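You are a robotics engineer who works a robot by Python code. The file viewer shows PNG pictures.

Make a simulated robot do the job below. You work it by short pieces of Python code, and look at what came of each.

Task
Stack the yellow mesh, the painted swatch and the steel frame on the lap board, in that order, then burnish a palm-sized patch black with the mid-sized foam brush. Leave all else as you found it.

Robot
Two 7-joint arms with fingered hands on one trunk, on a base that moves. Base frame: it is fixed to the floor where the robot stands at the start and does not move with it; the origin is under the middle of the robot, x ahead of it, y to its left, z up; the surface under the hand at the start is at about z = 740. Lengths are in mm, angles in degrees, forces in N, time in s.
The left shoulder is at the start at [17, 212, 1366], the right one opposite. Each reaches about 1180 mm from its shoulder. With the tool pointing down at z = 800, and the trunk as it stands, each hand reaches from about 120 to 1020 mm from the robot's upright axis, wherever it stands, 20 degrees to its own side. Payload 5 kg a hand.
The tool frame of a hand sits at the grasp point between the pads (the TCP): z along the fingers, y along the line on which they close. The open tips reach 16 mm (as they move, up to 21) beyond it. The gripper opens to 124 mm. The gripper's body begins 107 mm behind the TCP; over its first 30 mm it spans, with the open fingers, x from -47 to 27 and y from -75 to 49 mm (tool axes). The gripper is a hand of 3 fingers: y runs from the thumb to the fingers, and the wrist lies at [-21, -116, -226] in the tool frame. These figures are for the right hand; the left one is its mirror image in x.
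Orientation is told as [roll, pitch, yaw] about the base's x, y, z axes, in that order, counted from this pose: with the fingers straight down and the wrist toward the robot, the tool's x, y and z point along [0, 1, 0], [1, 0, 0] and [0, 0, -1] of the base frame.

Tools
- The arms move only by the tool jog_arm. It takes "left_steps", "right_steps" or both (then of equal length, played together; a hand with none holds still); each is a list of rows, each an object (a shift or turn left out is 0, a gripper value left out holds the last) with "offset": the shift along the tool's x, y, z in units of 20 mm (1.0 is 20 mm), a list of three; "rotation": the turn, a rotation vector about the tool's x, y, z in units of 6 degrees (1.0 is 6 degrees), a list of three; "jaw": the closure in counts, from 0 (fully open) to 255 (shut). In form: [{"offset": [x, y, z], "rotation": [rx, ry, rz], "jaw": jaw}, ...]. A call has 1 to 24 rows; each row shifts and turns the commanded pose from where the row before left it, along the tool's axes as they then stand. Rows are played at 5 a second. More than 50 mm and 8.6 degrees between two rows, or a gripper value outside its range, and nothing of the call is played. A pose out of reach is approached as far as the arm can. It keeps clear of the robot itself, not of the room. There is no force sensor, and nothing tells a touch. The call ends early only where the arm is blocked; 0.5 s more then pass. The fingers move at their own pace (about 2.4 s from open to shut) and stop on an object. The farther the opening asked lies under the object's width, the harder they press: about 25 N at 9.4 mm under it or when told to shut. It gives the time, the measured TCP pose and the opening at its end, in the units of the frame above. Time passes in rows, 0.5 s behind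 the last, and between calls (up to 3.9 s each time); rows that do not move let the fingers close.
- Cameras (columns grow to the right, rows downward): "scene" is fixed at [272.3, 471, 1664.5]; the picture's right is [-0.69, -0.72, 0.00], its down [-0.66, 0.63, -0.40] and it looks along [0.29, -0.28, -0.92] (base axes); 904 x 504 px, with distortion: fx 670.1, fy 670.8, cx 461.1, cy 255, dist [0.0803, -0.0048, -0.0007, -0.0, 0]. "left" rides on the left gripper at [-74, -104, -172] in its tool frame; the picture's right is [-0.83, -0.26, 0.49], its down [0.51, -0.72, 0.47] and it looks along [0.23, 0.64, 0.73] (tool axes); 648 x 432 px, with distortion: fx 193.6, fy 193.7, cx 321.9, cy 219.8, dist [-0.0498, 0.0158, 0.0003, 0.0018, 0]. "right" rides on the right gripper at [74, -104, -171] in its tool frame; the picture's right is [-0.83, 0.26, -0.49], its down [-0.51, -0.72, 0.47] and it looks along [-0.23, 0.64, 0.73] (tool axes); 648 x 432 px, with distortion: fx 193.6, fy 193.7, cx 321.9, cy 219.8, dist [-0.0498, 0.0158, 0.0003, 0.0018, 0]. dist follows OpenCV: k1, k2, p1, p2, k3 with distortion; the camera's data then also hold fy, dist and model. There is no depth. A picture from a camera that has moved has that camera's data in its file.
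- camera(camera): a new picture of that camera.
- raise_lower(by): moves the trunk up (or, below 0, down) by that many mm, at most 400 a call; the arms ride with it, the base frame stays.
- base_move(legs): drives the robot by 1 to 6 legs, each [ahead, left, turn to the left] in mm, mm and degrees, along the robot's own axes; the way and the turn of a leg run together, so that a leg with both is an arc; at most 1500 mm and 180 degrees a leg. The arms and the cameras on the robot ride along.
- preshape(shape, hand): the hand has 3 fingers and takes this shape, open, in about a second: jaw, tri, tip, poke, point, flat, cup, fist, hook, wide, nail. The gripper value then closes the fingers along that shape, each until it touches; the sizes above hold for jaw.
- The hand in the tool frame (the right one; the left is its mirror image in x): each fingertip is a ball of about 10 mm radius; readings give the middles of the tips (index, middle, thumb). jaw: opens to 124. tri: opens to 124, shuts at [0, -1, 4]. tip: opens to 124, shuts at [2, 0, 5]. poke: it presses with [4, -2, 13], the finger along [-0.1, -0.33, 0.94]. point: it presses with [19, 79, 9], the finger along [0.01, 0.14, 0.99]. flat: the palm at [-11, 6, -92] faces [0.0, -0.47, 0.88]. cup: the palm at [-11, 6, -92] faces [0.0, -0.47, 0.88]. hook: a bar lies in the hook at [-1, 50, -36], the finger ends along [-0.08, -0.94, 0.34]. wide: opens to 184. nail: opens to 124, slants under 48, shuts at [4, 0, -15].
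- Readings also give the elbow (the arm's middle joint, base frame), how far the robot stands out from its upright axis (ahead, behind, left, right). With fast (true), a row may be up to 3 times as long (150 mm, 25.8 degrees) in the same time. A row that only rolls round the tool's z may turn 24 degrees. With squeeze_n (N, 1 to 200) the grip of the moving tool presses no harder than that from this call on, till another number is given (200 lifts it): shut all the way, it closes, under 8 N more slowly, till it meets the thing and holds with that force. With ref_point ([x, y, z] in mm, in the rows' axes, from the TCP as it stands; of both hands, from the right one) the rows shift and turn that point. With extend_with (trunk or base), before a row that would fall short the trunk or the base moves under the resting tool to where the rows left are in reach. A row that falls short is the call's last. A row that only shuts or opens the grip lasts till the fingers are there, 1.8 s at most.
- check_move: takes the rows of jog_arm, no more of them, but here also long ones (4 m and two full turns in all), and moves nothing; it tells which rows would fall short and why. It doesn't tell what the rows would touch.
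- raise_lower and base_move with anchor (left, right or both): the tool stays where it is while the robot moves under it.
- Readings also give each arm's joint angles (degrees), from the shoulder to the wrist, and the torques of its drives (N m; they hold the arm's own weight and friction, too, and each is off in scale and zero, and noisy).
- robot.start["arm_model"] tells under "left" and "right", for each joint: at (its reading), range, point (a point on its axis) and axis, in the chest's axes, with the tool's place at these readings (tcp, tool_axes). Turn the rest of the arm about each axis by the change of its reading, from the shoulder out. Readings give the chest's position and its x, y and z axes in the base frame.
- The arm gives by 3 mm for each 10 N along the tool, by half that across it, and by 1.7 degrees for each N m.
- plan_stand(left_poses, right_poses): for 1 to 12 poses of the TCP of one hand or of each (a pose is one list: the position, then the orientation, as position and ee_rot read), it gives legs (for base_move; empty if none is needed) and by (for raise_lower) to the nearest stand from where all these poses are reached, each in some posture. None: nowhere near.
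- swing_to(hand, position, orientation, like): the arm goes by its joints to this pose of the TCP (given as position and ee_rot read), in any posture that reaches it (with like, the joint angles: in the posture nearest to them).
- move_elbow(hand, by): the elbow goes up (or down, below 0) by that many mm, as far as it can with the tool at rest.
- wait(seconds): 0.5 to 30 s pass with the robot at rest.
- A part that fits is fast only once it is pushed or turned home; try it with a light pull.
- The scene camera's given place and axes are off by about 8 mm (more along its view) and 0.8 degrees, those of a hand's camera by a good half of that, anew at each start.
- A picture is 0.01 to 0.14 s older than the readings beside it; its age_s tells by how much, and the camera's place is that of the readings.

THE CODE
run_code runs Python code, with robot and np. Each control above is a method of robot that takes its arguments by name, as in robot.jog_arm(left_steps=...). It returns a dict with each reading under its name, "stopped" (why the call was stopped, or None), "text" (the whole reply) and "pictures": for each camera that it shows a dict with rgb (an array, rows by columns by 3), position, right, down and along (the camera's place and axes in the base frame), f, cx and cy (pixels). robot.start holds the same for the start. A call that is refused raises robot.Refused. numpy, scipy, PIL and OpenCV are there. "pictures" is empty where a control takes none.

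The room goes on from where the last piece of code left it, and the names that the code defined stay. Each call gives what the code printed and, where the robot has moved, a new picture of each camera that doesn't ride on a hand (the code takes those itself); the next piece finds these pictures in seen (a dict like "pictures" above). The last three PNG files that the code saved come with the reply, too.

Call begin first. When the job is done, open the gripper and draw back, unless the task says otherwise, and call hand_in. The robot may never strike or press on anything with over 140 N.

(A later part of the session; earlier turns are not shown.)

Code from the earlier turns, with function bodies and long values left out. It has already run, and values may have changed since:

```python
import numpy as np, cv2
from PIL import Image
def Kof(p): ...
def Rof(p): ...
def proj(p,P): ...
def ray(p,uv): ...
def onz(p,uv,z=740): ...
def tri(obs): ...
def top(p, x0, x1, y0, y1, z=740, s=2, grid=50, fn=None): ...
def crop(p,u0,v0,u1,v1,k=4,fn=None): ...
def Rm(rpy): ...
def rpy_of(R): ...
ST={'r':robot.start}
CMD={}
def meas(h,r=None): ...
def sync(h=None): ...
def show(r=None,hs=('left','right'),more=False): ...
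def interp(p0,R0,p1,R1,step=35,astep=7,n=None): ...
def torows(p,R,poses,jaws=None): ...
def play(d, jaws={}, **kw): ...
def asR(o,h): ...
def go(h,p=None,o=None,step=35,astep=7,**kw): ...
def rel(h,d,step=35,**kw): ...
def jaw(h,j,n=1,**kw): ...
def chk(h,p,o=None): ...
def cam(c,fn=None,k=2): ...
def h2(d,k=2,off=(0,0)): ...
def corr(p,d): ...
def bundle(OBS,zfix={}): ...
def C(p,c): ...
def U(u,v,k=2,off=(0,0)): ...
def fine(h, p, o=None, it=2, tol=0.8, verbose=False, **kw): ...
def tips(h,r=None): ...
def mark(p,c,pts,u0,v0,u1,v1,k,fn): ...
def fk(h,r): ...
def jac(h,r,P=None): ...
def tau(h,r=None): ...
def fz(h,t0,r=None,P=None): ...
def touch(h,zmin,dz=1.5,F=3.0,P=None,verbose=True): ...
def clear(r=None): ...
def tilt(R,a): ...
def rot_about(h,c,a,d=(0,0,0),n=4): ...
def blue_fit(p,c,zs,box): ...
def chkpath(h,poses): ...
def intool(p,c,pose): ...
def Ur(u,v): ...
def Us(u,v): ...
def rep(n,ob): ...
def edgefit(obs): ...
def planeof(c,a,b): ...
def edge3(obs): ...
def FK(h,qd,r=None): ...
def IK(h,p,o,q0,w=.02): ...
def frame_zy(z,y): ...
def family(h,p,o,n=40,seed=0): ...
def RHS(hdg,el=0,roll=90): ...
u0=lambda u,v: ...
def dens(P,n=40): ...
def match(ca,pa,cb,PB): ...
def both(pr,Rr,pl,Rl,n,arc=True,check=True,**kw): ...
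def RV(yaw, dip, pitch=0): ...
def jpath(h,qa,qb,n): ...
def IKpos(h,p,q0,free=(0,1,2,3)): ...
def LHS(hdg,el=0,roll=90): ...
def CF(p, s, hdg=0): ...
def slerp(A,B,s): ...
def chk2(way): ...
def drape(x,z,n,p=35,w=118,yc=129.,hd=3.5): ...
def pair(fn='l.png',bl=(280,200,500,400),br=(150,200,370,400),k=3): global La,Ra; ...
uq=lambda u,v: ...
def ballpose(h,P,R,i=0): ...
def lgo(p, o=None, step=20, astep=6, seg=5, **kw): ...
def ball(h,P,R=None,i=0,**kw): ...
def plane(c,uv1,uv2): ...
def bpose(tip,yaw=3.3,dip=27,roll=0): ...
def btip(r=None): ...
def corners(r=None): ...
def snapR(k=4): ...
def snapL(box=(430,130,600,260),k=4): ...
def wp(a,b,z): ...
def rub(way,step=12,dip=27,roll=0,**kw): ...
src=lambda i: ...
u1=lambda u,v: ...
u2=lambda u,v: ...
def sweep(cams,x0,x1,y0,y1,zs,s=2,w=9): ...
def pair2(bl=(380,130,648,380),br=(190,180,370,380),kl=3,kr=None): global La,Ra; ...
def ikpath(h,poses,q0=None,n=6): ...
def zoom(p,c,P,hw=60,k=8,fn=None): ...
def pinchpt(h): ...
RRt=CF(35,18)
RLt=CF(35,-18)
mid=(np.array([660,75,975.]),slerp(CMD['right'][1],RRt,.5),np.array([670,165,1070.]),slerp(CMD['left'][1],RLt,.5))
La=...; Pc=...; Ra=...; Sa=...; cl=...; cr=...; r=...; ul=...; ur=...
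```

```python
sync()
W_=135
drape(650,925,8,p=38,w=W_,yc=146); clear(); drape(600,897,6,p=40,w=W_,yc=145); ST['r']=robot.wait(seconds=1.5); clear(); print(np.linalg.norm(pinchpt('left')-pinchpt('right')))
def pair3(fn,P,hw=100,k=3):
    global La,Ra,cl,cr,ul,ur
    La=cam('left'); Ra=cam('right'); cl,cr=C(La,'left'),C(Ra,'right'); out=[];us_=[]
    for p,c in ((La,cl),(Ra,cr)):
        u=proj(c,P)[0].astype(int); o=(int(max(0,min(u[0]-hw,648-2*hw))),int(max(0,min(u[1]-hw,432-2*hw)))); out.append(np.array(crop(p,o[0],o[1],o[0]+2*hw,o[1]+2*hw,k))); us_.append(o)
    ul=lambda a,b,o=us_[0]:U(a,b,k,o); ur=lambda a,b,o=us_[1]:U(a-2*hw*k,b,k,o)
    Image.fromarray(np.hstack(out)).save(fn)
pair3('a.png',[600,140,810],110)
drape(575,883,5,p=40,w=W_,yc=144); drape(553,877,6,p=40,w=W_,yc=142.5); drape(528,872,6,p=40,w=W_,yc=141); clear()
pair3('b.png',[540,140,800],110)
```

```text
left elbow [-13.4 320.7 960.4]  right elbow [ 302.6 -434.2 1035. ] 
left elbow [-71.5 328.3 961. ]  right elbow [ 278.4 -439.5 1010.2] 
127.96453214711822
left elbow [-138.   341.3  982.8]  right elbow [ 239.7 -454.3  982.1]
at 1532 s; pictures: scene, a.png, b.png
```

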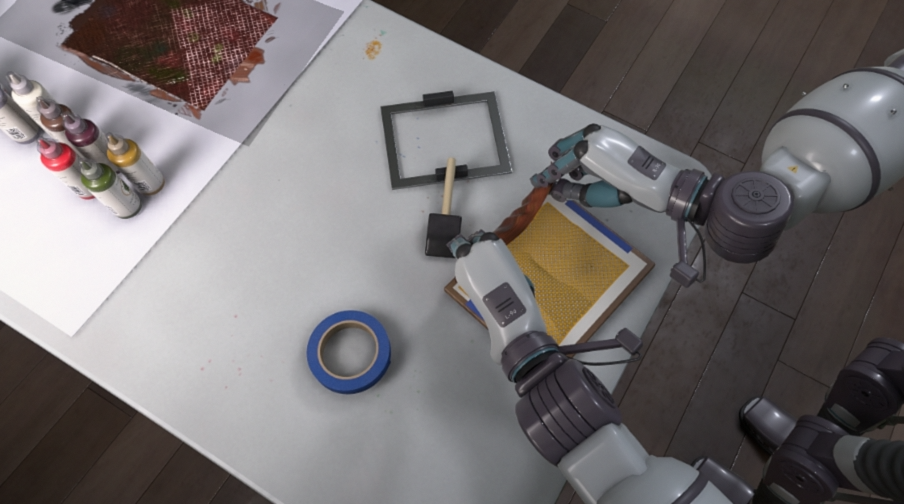

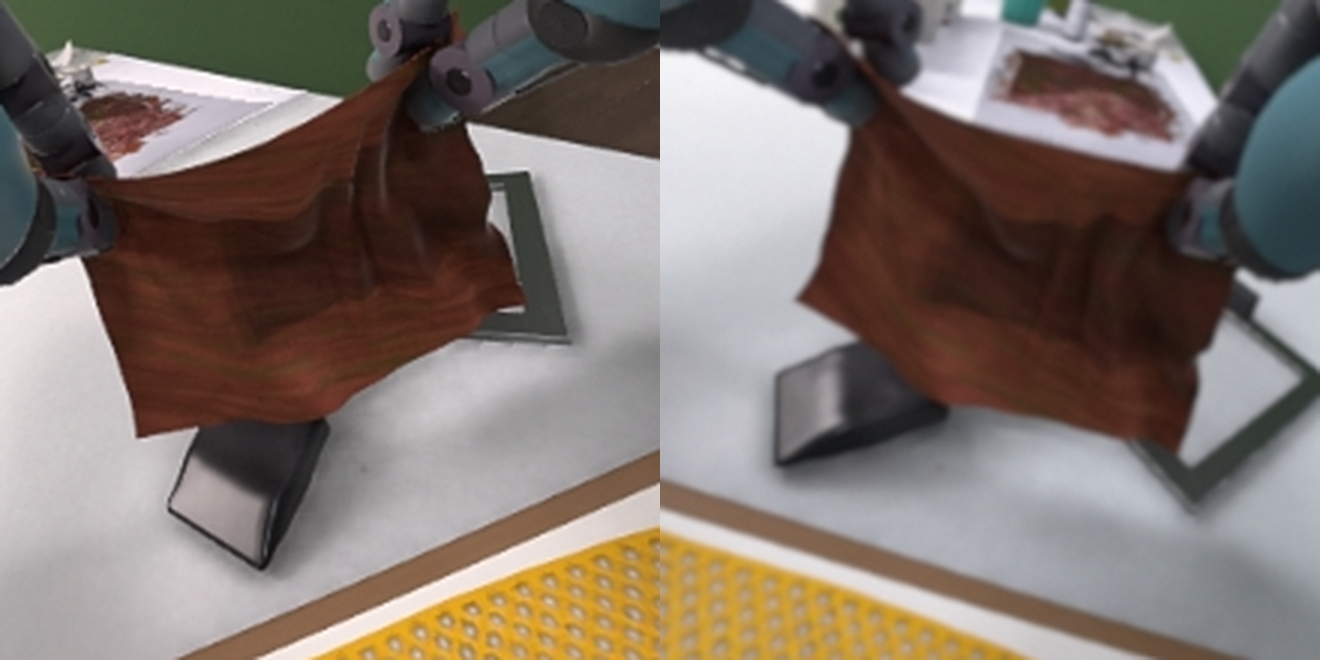

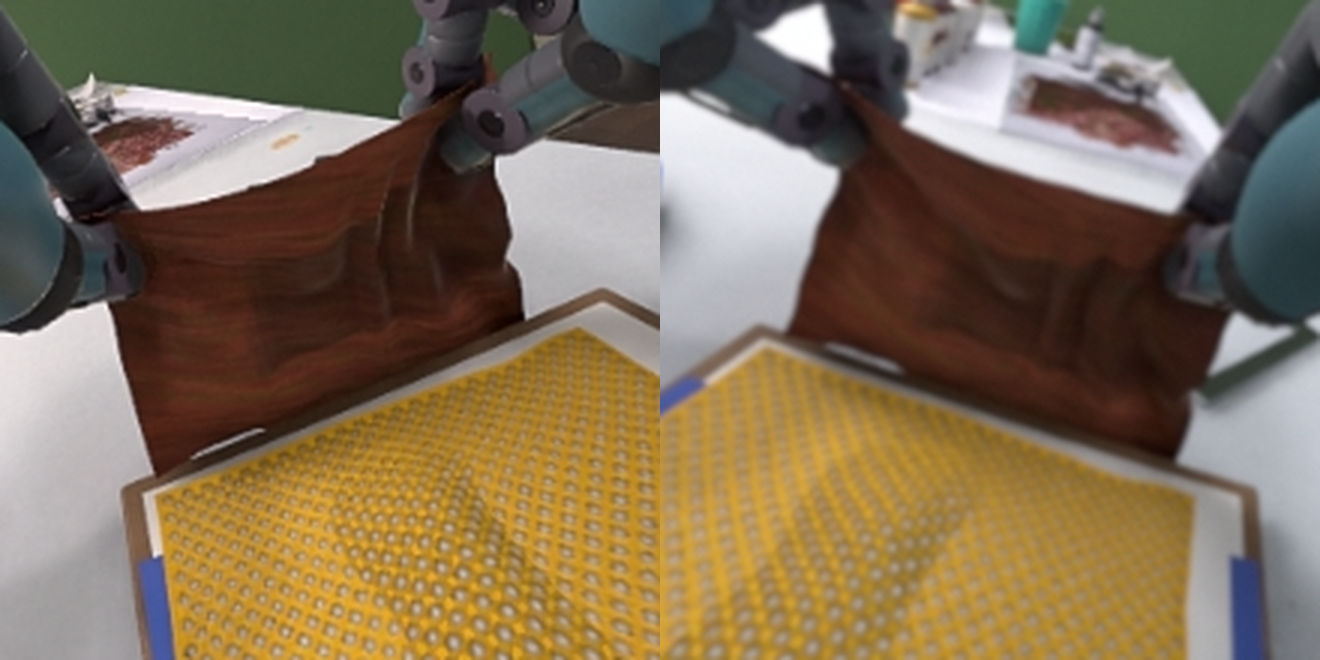

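```python
drape(505,859,5,p=40,w=W_,yc=139.5); drape(478,839,7,p=40,w=W_,yc=138); clear(); pair3('a.png',[510,135,780],110)
drape(455,818,6,p=41,w=W_,yc=136.5); clear(); pair3('b.png',[490,135,770],120)
Sa=cam('scene'); top(C(Sa,'scene'),330,620,-30,290,z=757,s=3,grid=20,fn='s.png'); show(more=True)
```

```text
left elbow [-176.7  365.5 1017.6]  right elbow [ 215.  -460.   966.2] 
left elbow [-178.5  395.4 1044.8]  right elbow [ 203.1 -459.4  955.9] 
left [449.7, 203.9, 818.2] [-17.7, -40.7, -0.2] w 0.1 tip err [-1.2  0.   0.2]
   q [-17.2, 45.3, -2.3, 110.8, 65.5, 5.3, -12.9] tau [1.48, 20.65, 9.29, 11.16, 0.0, 1.49, 0.14] elb [-178.5, 395.4, 1044.8] tips [[-4.1, 4.8, 4.7], [13.3, -3.0, -70.7], [3.1, -10.4, 4.1]]
right [460.8, 69.3, 816.6] [18.0, -41.0, -0.1] w 0.0 tip err [ 1.7  0.2 -1.4]
   q [44.0, 15.1, -90.2, 100.8, -48.6, -72.8, 104.5] tau [29.46, -12.14, 8.49, 12.39, -2.52, -0.27, -0.27] elb [203.1, -459.4, 955.9] tips [[4.9, 3.0, 4.5], [-13.4, -1.7, -71.2], [-0.9, -11.5, 5.8]]
at 1537 s; pictures: scene, a.png, b.png, s.png
```

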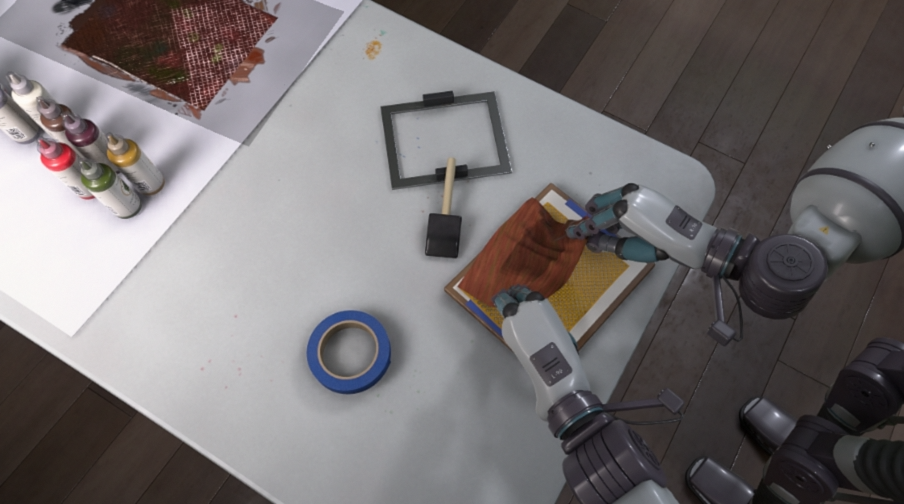

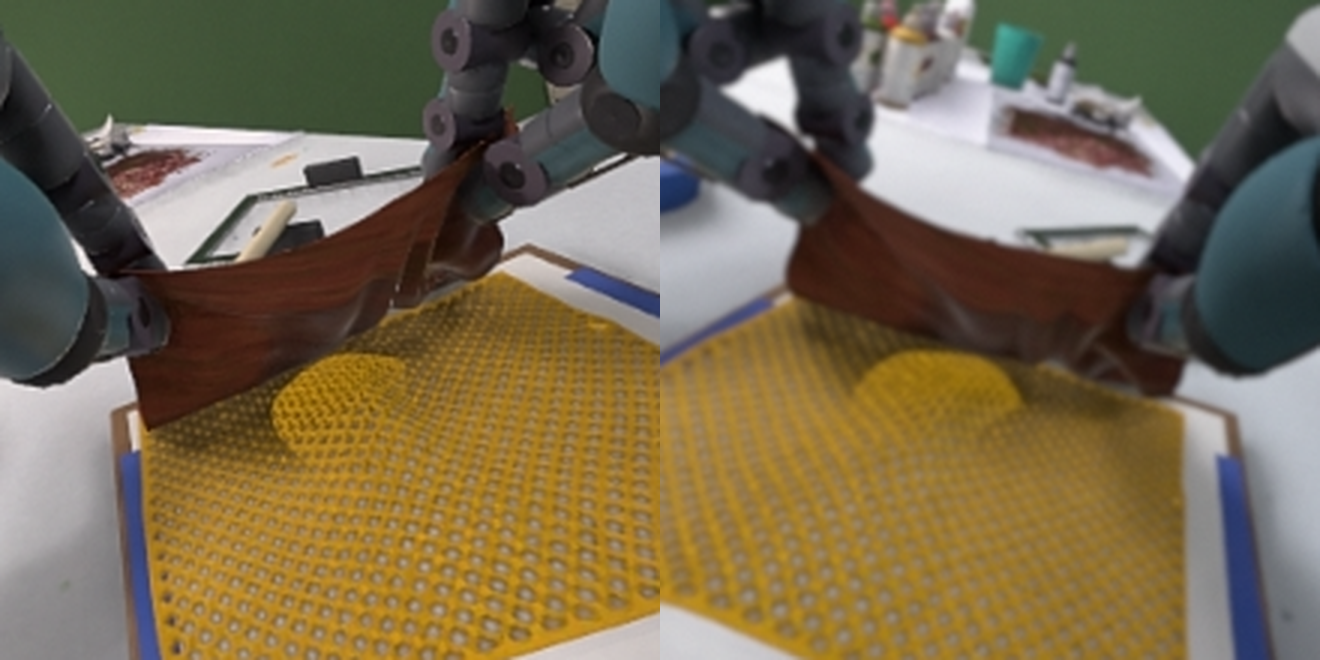

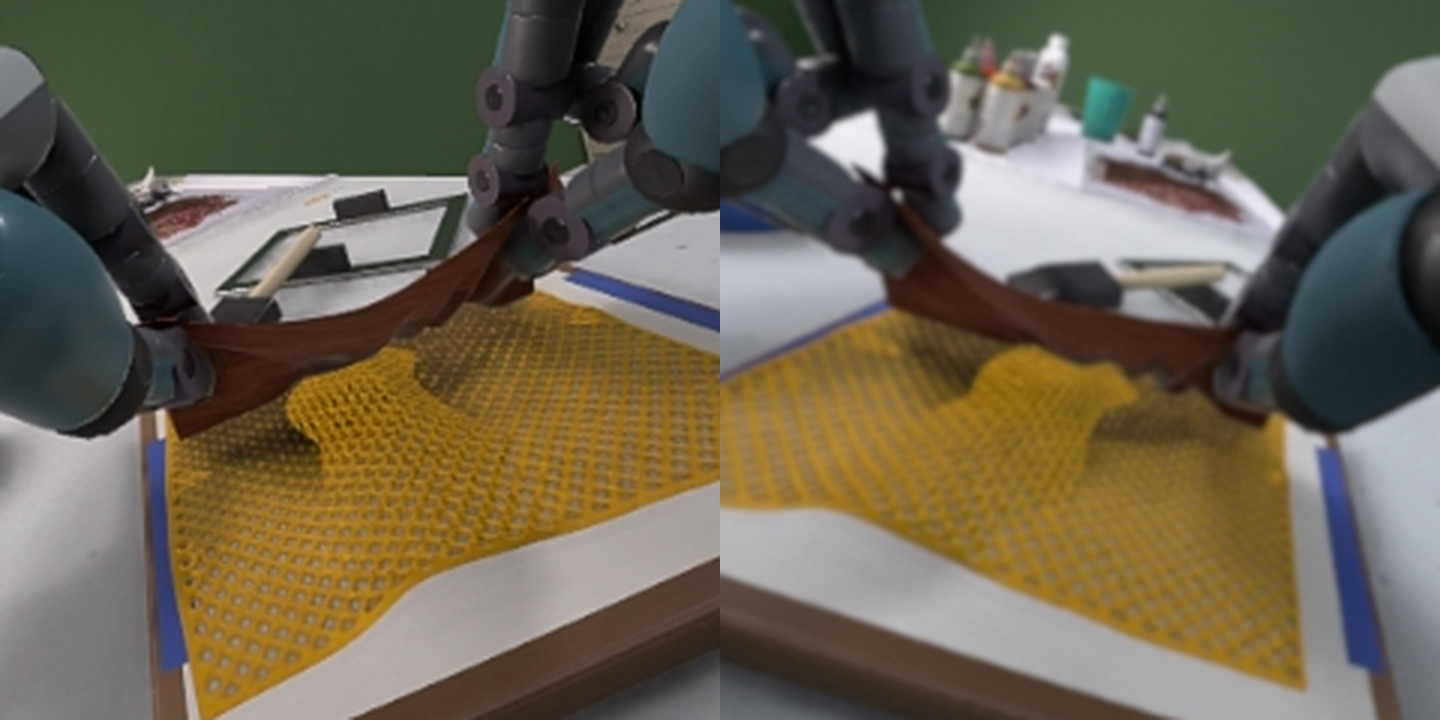

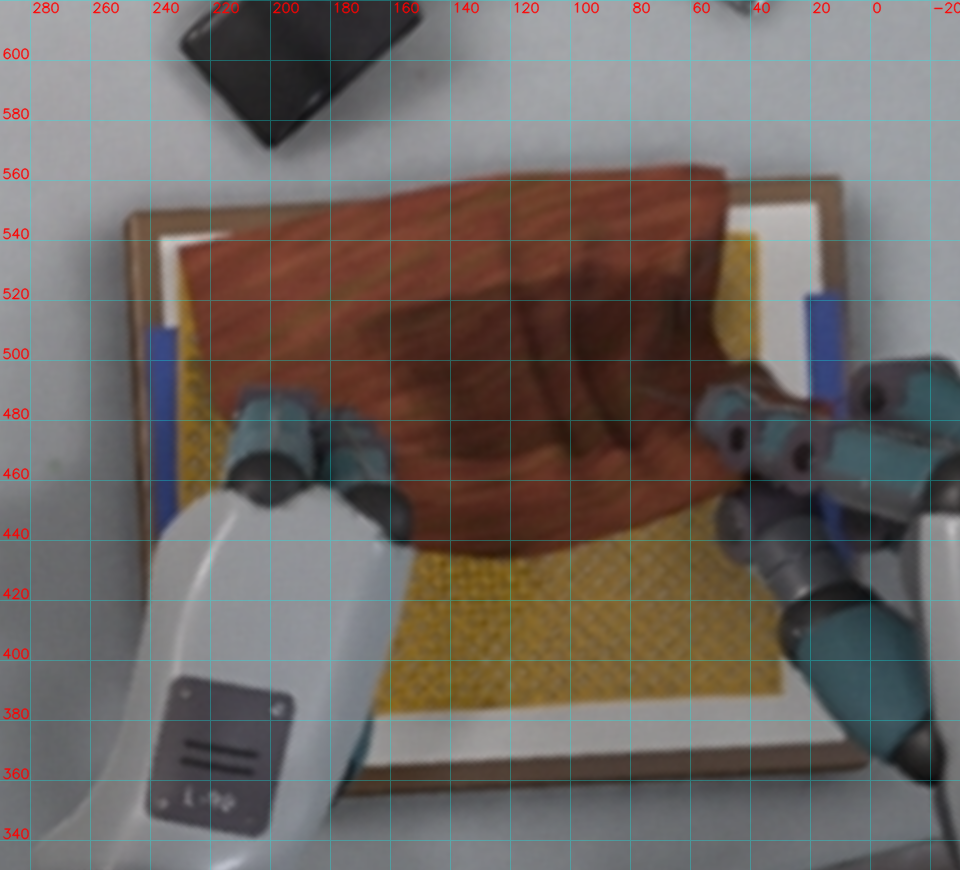

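```python
drape(433,800,6,p=42,w=W_,yc=133,hd=3); clear(); drape(415,789,6,p=44,w=W_,yc=131,hd=2.5); clear(); show(more=True); print(tips('left').round(1),tips('right').round(1))
pair3('b.png',[450,130,765],130)
Sa=cam('scene'); top(C(Sa,'scene'),330,620,-30,290,z=759,s=3,grid=20,fn='s.png');
```

```text
left elbow [-181.4  408.6 1065.1]  right elbow [ 186.7 -462.2  948.5] 
left elbow [-184.3  414.7 1072.2]  right elbow [ 172.3 -461.3  940.5] 
left [409.5, 198.8, 789.3] [-17.9, -43.8, 0.2] w 0.1 tip err [-2.6  0.4  0.3]
   q [-20.1, 49.4, -9.5, 108.5, 62.4, 19.2, -10.0] tau [-1.47, 21.08, 8.05, 10.49, -0.35, 1.73, 0.1] elb [-184.3, 414.7, 1072.2] tips [[-4.1, 4.8, 4.7], [13.3, -3.0, -70.7], [3.1, -10.4, 4.1]]
right [419.0, 64.2, 787.6] [17.7, -43.9, 0.2] w 0.0 tip err [ 1.1  0.6 -1.4]
   q [40.2, 15.4, -93.1, 99.2, -56.7, -74.5, 107.9] tau [26.49, -13.13, 8.17, 11.76, -2.4, -0.31, -0.34] elb [172.3, -461.3, 940.5] tips [[4.9, 3.0, 4.5], [-13.4, -1.7, -71.2], [-2.4, -12.1, 4.9]]
[[415.2 193.5 790.3]
 [363.5 233.  832.8]
 [405.3 200.5 778.6]] [[423.1  70.3 787.7]
 [373.7  29.6 832.4]
 [414.   63.4 775.3]]
at 1540 s; pictures: scene, b.png, s.png
```

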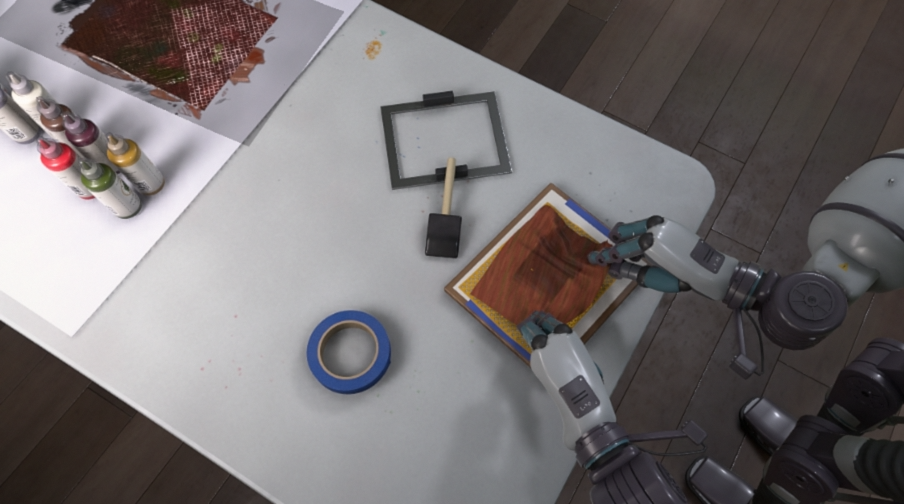

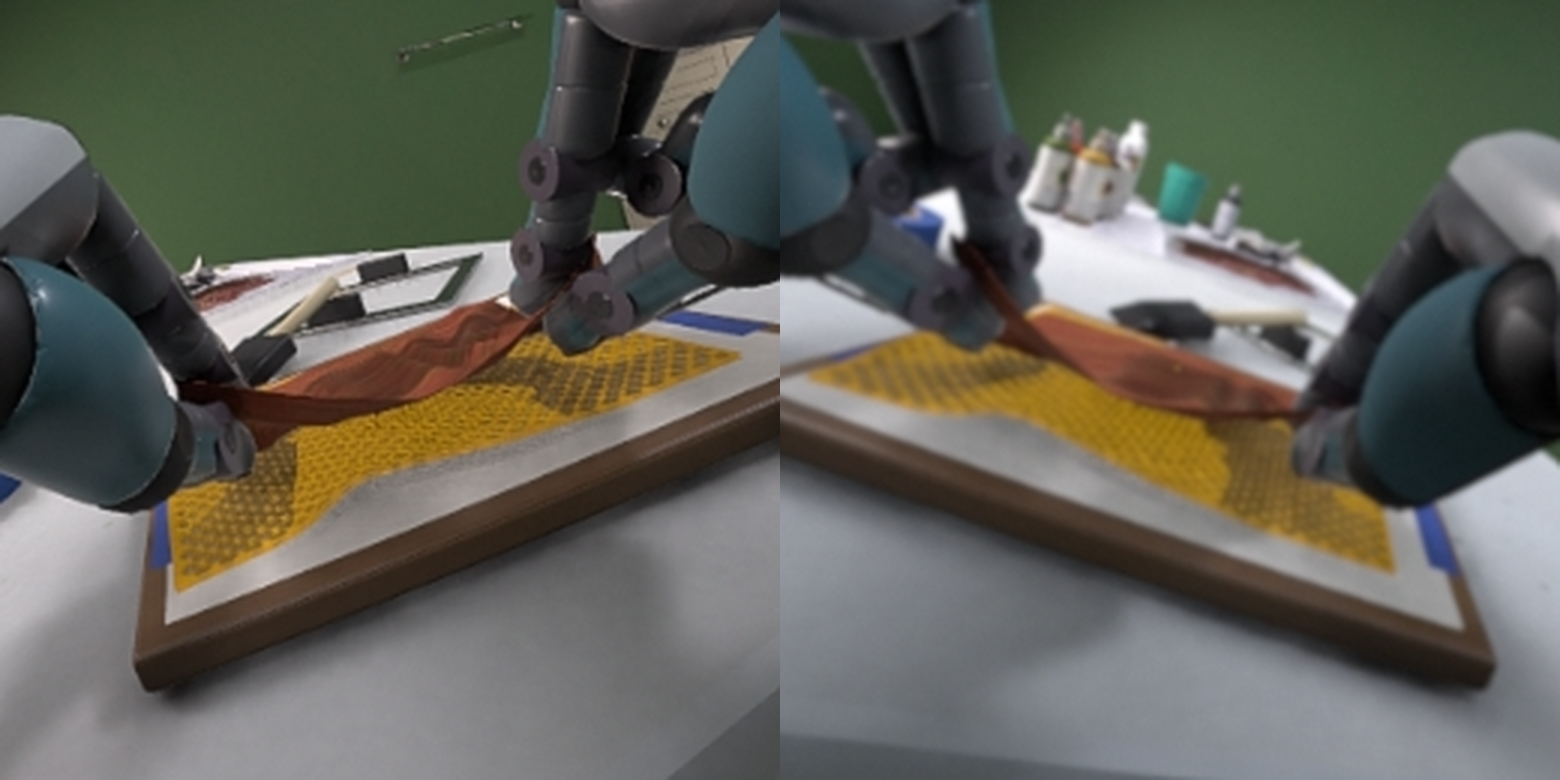

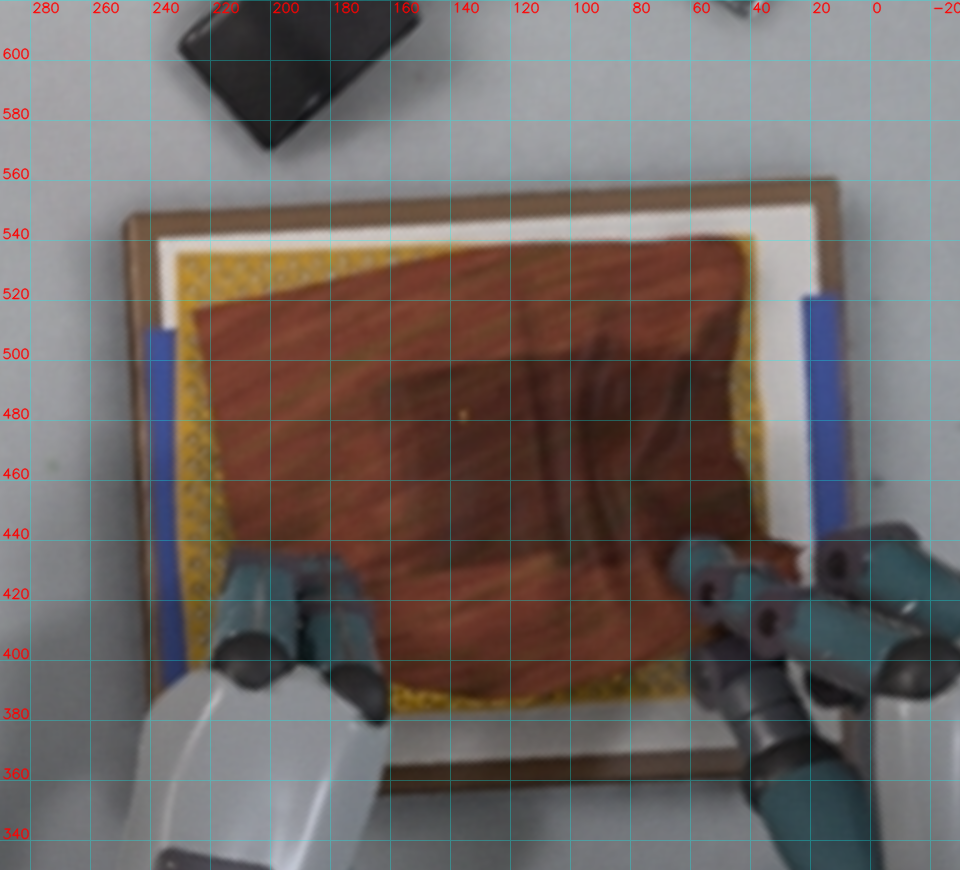

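```python
both((415,65,784),CF(46,18),(422,203,783),CF(46,-18),6,arc=False); show(); print(tips('left')[2].round(1),tips('right')[2].round(1))
Sa=cam('scene'); m1=top(C(Sa,'scene'),330,590,-30,290,z=759,s=2,grid=20)
play({'left':[CMD['left']]*3,'right':[CMD['right']]*3},{'left':[222]*3,'right':[222]*3}); print(ST['r']['left_width'],ST['r']['right_width'],tips('left')[2].round(1),tips('right')[2].round(1))
pair3('a.png',[440,130,765],130)
both(CMD['right'][0]+[-22,-8,2],CMD['right'][1],CMD['left'][0]+[-22,8,2],CMD['left'][1],6,arc=False); pair3('b.png',[430,130,765],130)
Sa=cam('scene'); Image.fromarray(np.hstack([m1,top(C(Sa,'scene'),330,590,-30,290,z=759,s=2,grid=20)])).save('s.png'); clear()
```

```text
left [420.8, 201.0, 783.0] [-18.0, -45.8, 0.1] w 0.1 tip err [-1.2 -2.   0. ]
right [416.5, 65.4, 781.8] [17.8, -46.0, 0.0] w 0.0 tip err [ 1.5  0.4 -2.2]
[417.  202.7 772.2] [412.   64.6 769.3]
16.2 16.0 [411.  199.5 767.2] [405.8  66.4 765.6]
left elbow [-181.1  425.1 1085.6]  right elbow [ 165.9 -468.8  937.5]
at 1545 s; pictures: scene, a.png, b.png, s.png
```

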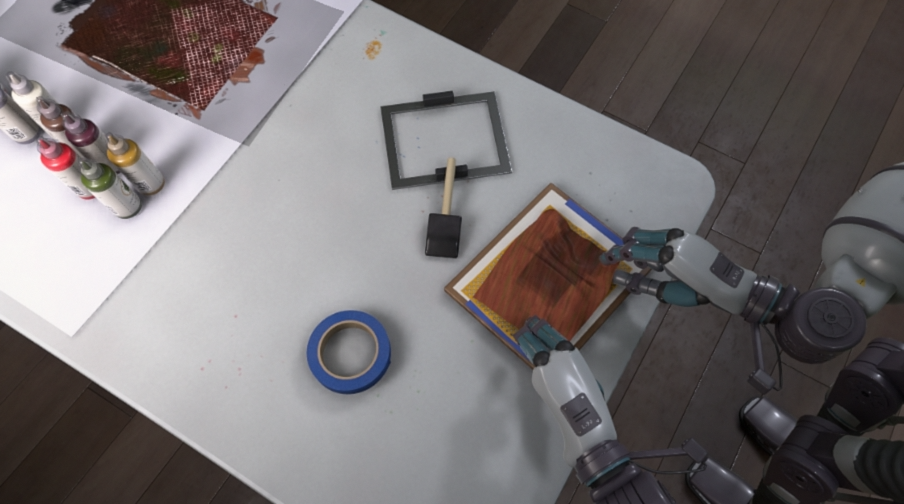

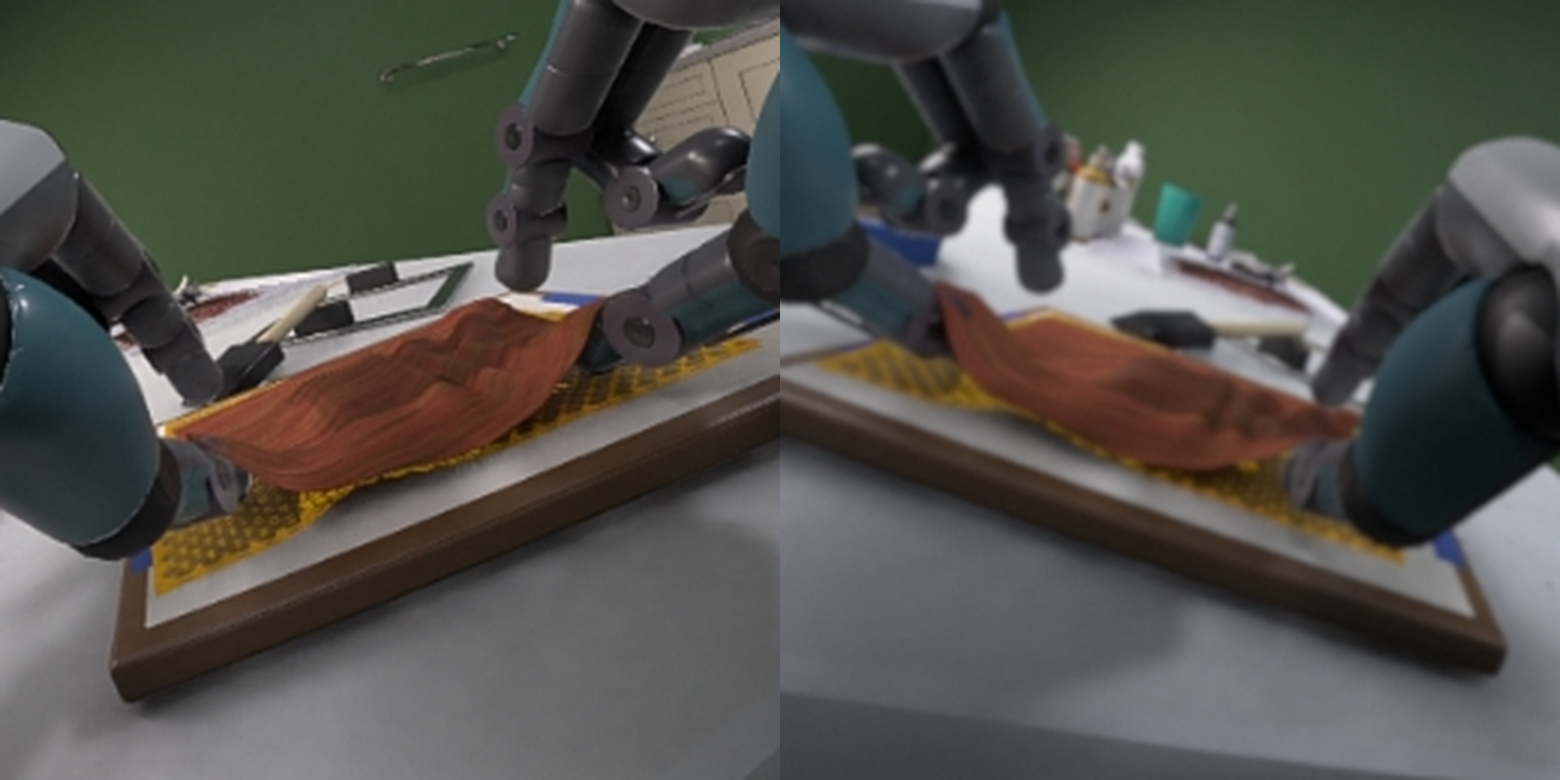

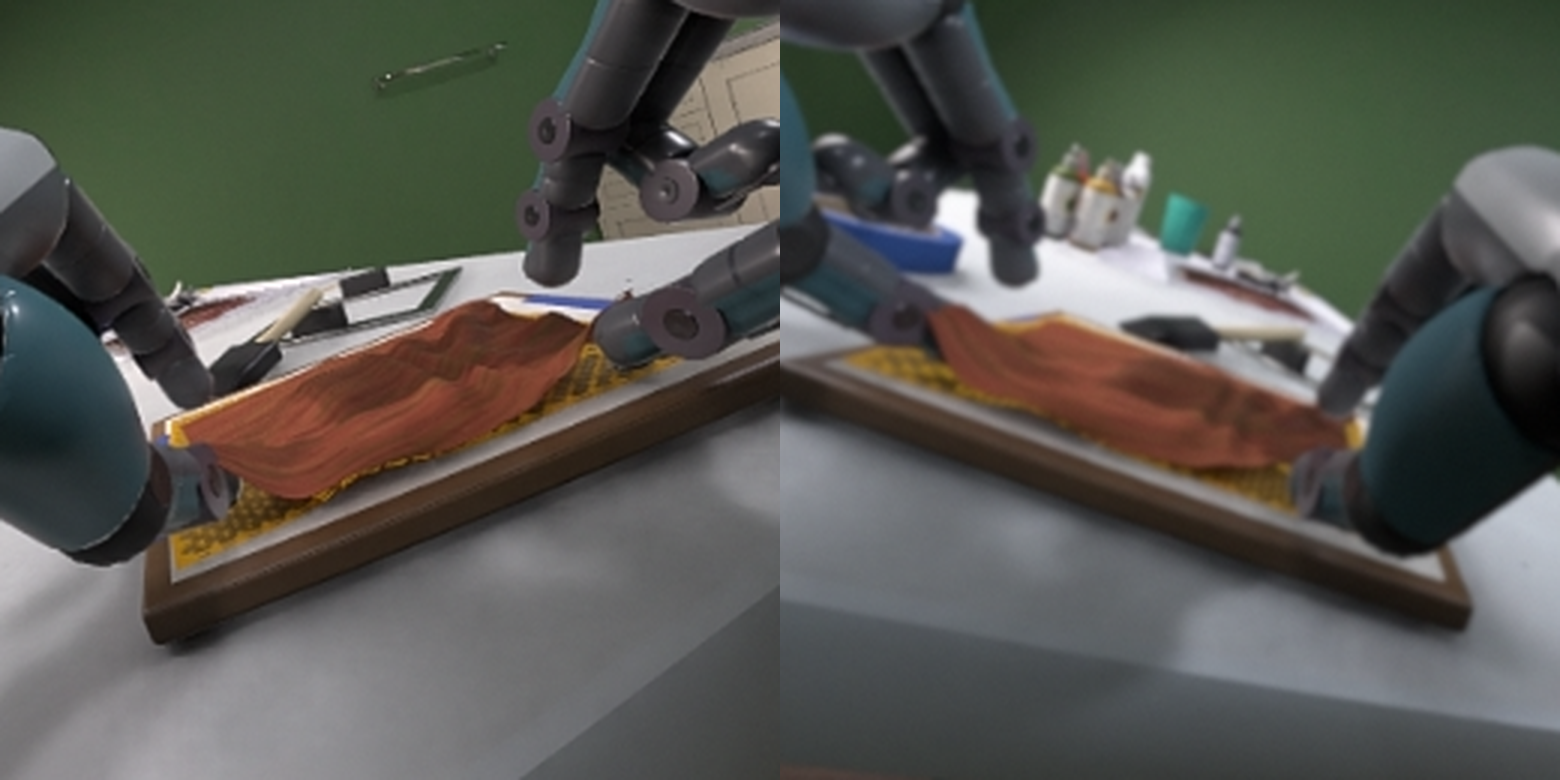

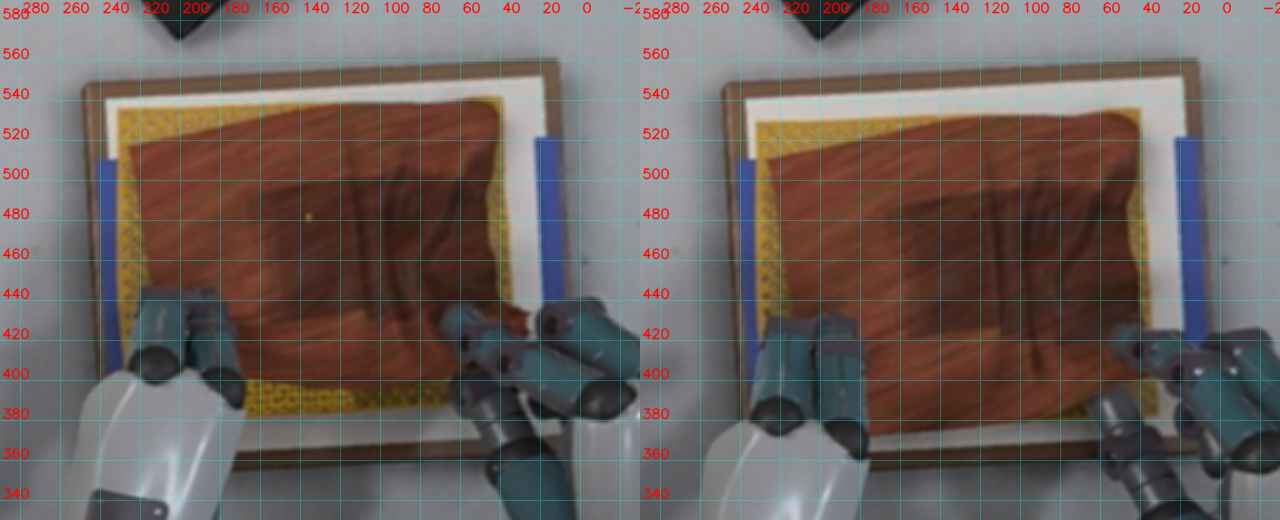

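```python
both(CMD['right'][0]+[0,0,3.5],CMD['right'][1],CMD['left'][0]+[0,0,3],CMD['left'][1],2,arc=False)
both(CMD['right'][0]+[-24,-16,0],CMD['right'][1],CMD['left'][0]+[-24,16,0],CMD['left'][1],7,arc=False); pair3('a.png',[420,130,765],140); clear()
Sa=cam('scene'); top(C(Sa,'scene'),330,590,-30,290,z=759,s=3,grid=20,fn='s.png'); print(tips('left')[2].round(1),tips('right')[2].round(1))
```

```text
left elbow [-190.7  439.3 1107.5]  right elbow [ 155.5 -483.1  935.7] 
[363.7 224.9 771. ] [359.   42.8 772.1]
at 1548 s; pictures: scene, a.png, s.png
```

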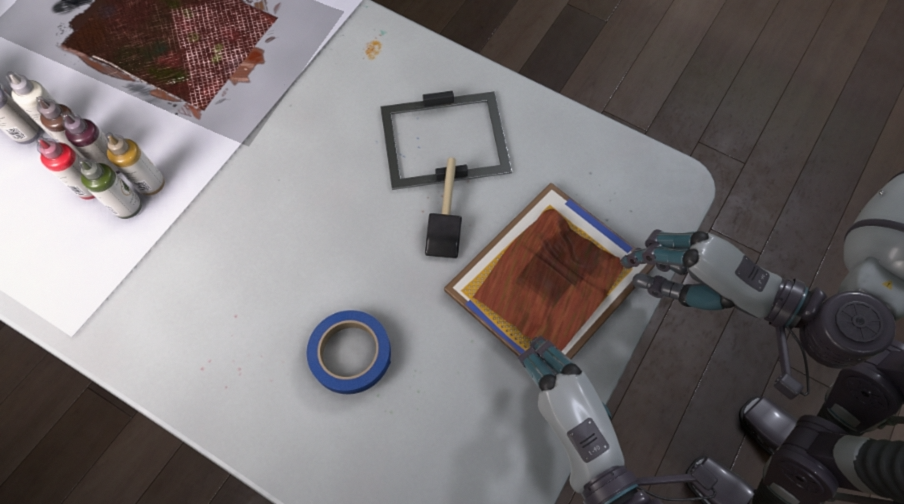

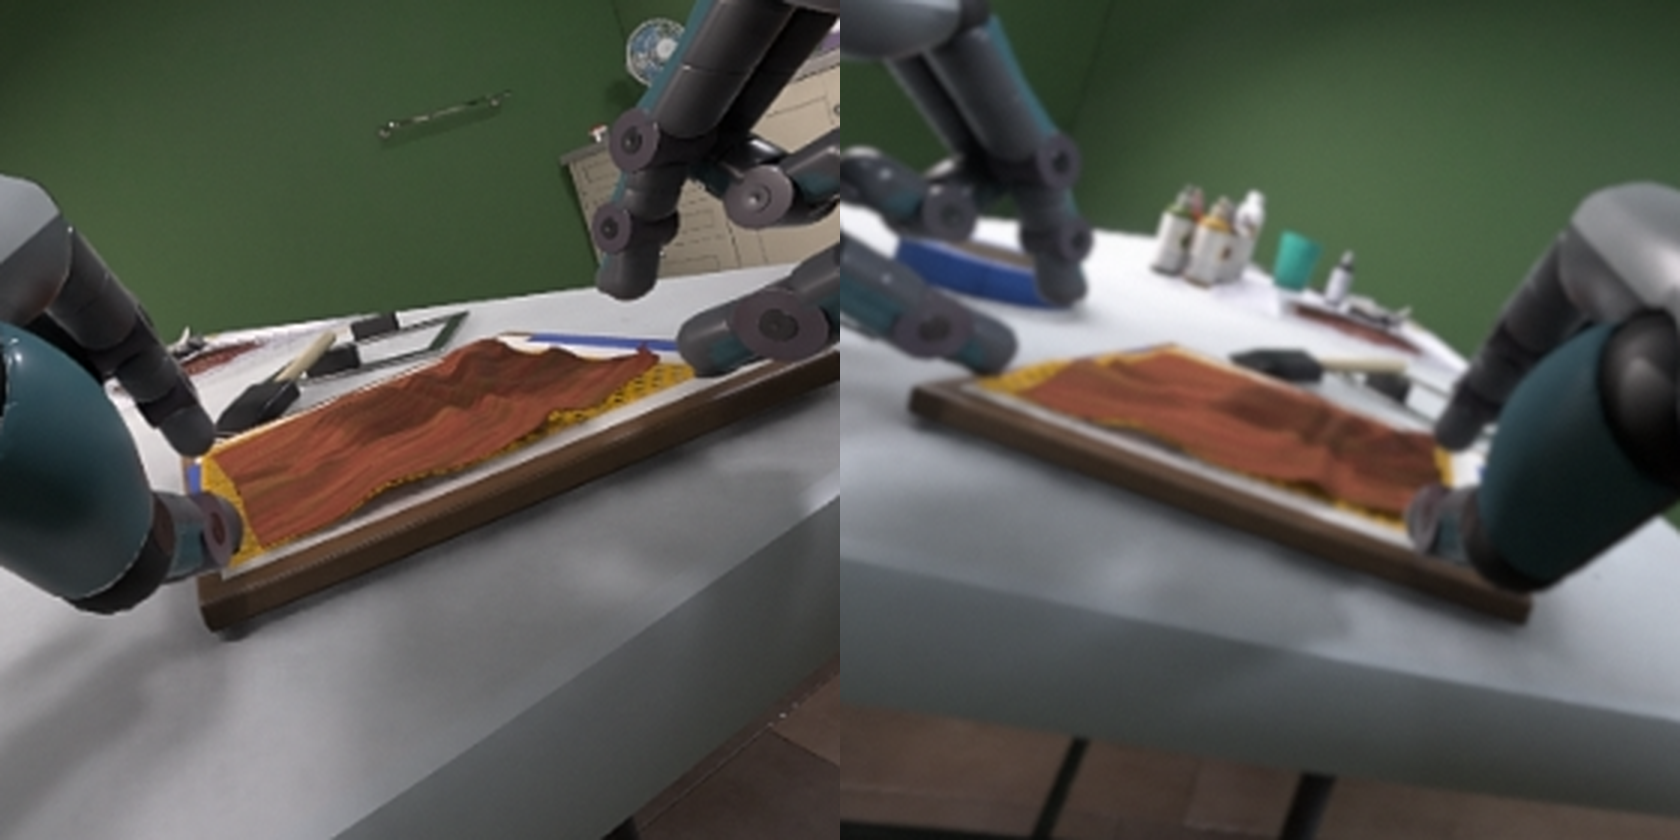

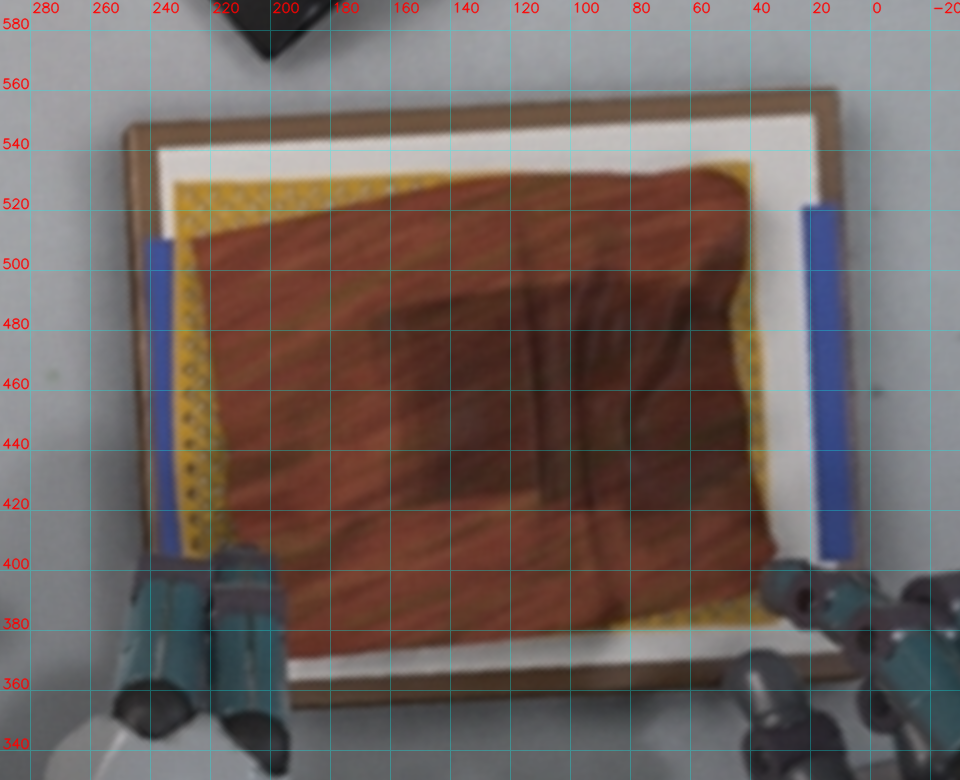

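```python
both(CMD['right'][0]+[10,-10,60],CMD['right'][1],CMD['left'][0]+[10,0,60],CMD['left'][1],5,arc=False); clear(); show(more=True)
t=chk2([((460,-70,860),Rm([0,-10,20]),(520,220,880),CF(25,-10))]); print(t[:200])
if t.startswith('every'):
    both((460,-70,860),Rm([0,-10,20]),(520,220,880),CF(25,-10),14,arc=False); clear(); show(more=True)
Sa=cam('scene'); La=cam('left','l.png'); top(C(Sa,'scene'),330,590,-30,290,z=759,s=3,grid=20,fn='s.png');
```

```text
left elbow [-206.1  445.8 1132.5]  right elbow [ 164.8 -496.7  945.3] 
left [385.1, 226.8, 847.4] [-18.0, -45.8, 0.1] w 16.2 tip err [-0.9 -0.2 -0.6]
   q [-30.8, 54.9, -0.7, 115.1, 65.5, 22.7, -9.3] tau [-3.05, 19.3, 8.58, 9.72, -0.34, 1.78, 0.15] elb [-206.1, 445.8, 1132.5] tips [[-2.5, 17.6, 4.8], [13.5, -4.0, -57.5], [-0.1, -18.4, 4.2]]
right [379.5, 32.0, 846.8] [17.8, -46.0, 0.0] w 15.9 tip err [ 0.5  1.  -2.7]
   q [39.6, 20.2, -94.2, 111.2, -58.7, -79.4, 102.2] tau [24.14, -9.89, 7.3, 12.65, -2.82, -0.33, -0.14] elb [164.8, -496.7, 945.3] tips [[1.4, 17.2, 5.9], [-13.4, -3.8, -57.0], [-0.2, -19.1, 3.8]]
every row is in reach
left fingertips at the last pose, as now bent (base frame): [[538.0, 216.0, 884.0], [493.0, 242.0, 927.0], [504.0, 219.0, 869.0]]
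right fingertips at the last pose, as now bent (
left elbow [-106.8  244.2  919.6]  right elbow [ 265.3 -578.6 1061.1] 
left [519.9, 218.7, 878.8] [-9.8, -24.9, 0.1] w 16.2 tip err [-0.1 -1.3 -1.2]
   q [-0.2, 22.0, 15.1, 117.2, 39.3, -46.8, -4.7] tau [7.39, 16.61, 5.87, 13.77, 0.49, 1.48, 0.13] elb [-106.8, 244.2, 919.6] tips [[-2.5, 17.6, 4.8], [13.5, -4.0, -57.5], [-0.1, -18.4, 4.2]]
right [461.5, -69.1, 859.5] [-0.2, -10.3, 20.0] w 15.9 tip err [ 1.5  0.9 -0.5]
   q [58.4, 30.5, -84.6, 119.6, 4.7, -74.8, 71.0] tau [35.79, -2.16, 11.6, 9.75, -2.0, 0.34, -0.34] elb [265.3, -578.6, 1061.1] tips [[1.4, 17.2, 5.9], [-13.4, -3.8, -57.0], [-0.2, -19.1, 3.8]]
at 1553 s; pictures: scene, l.png, s.png
```

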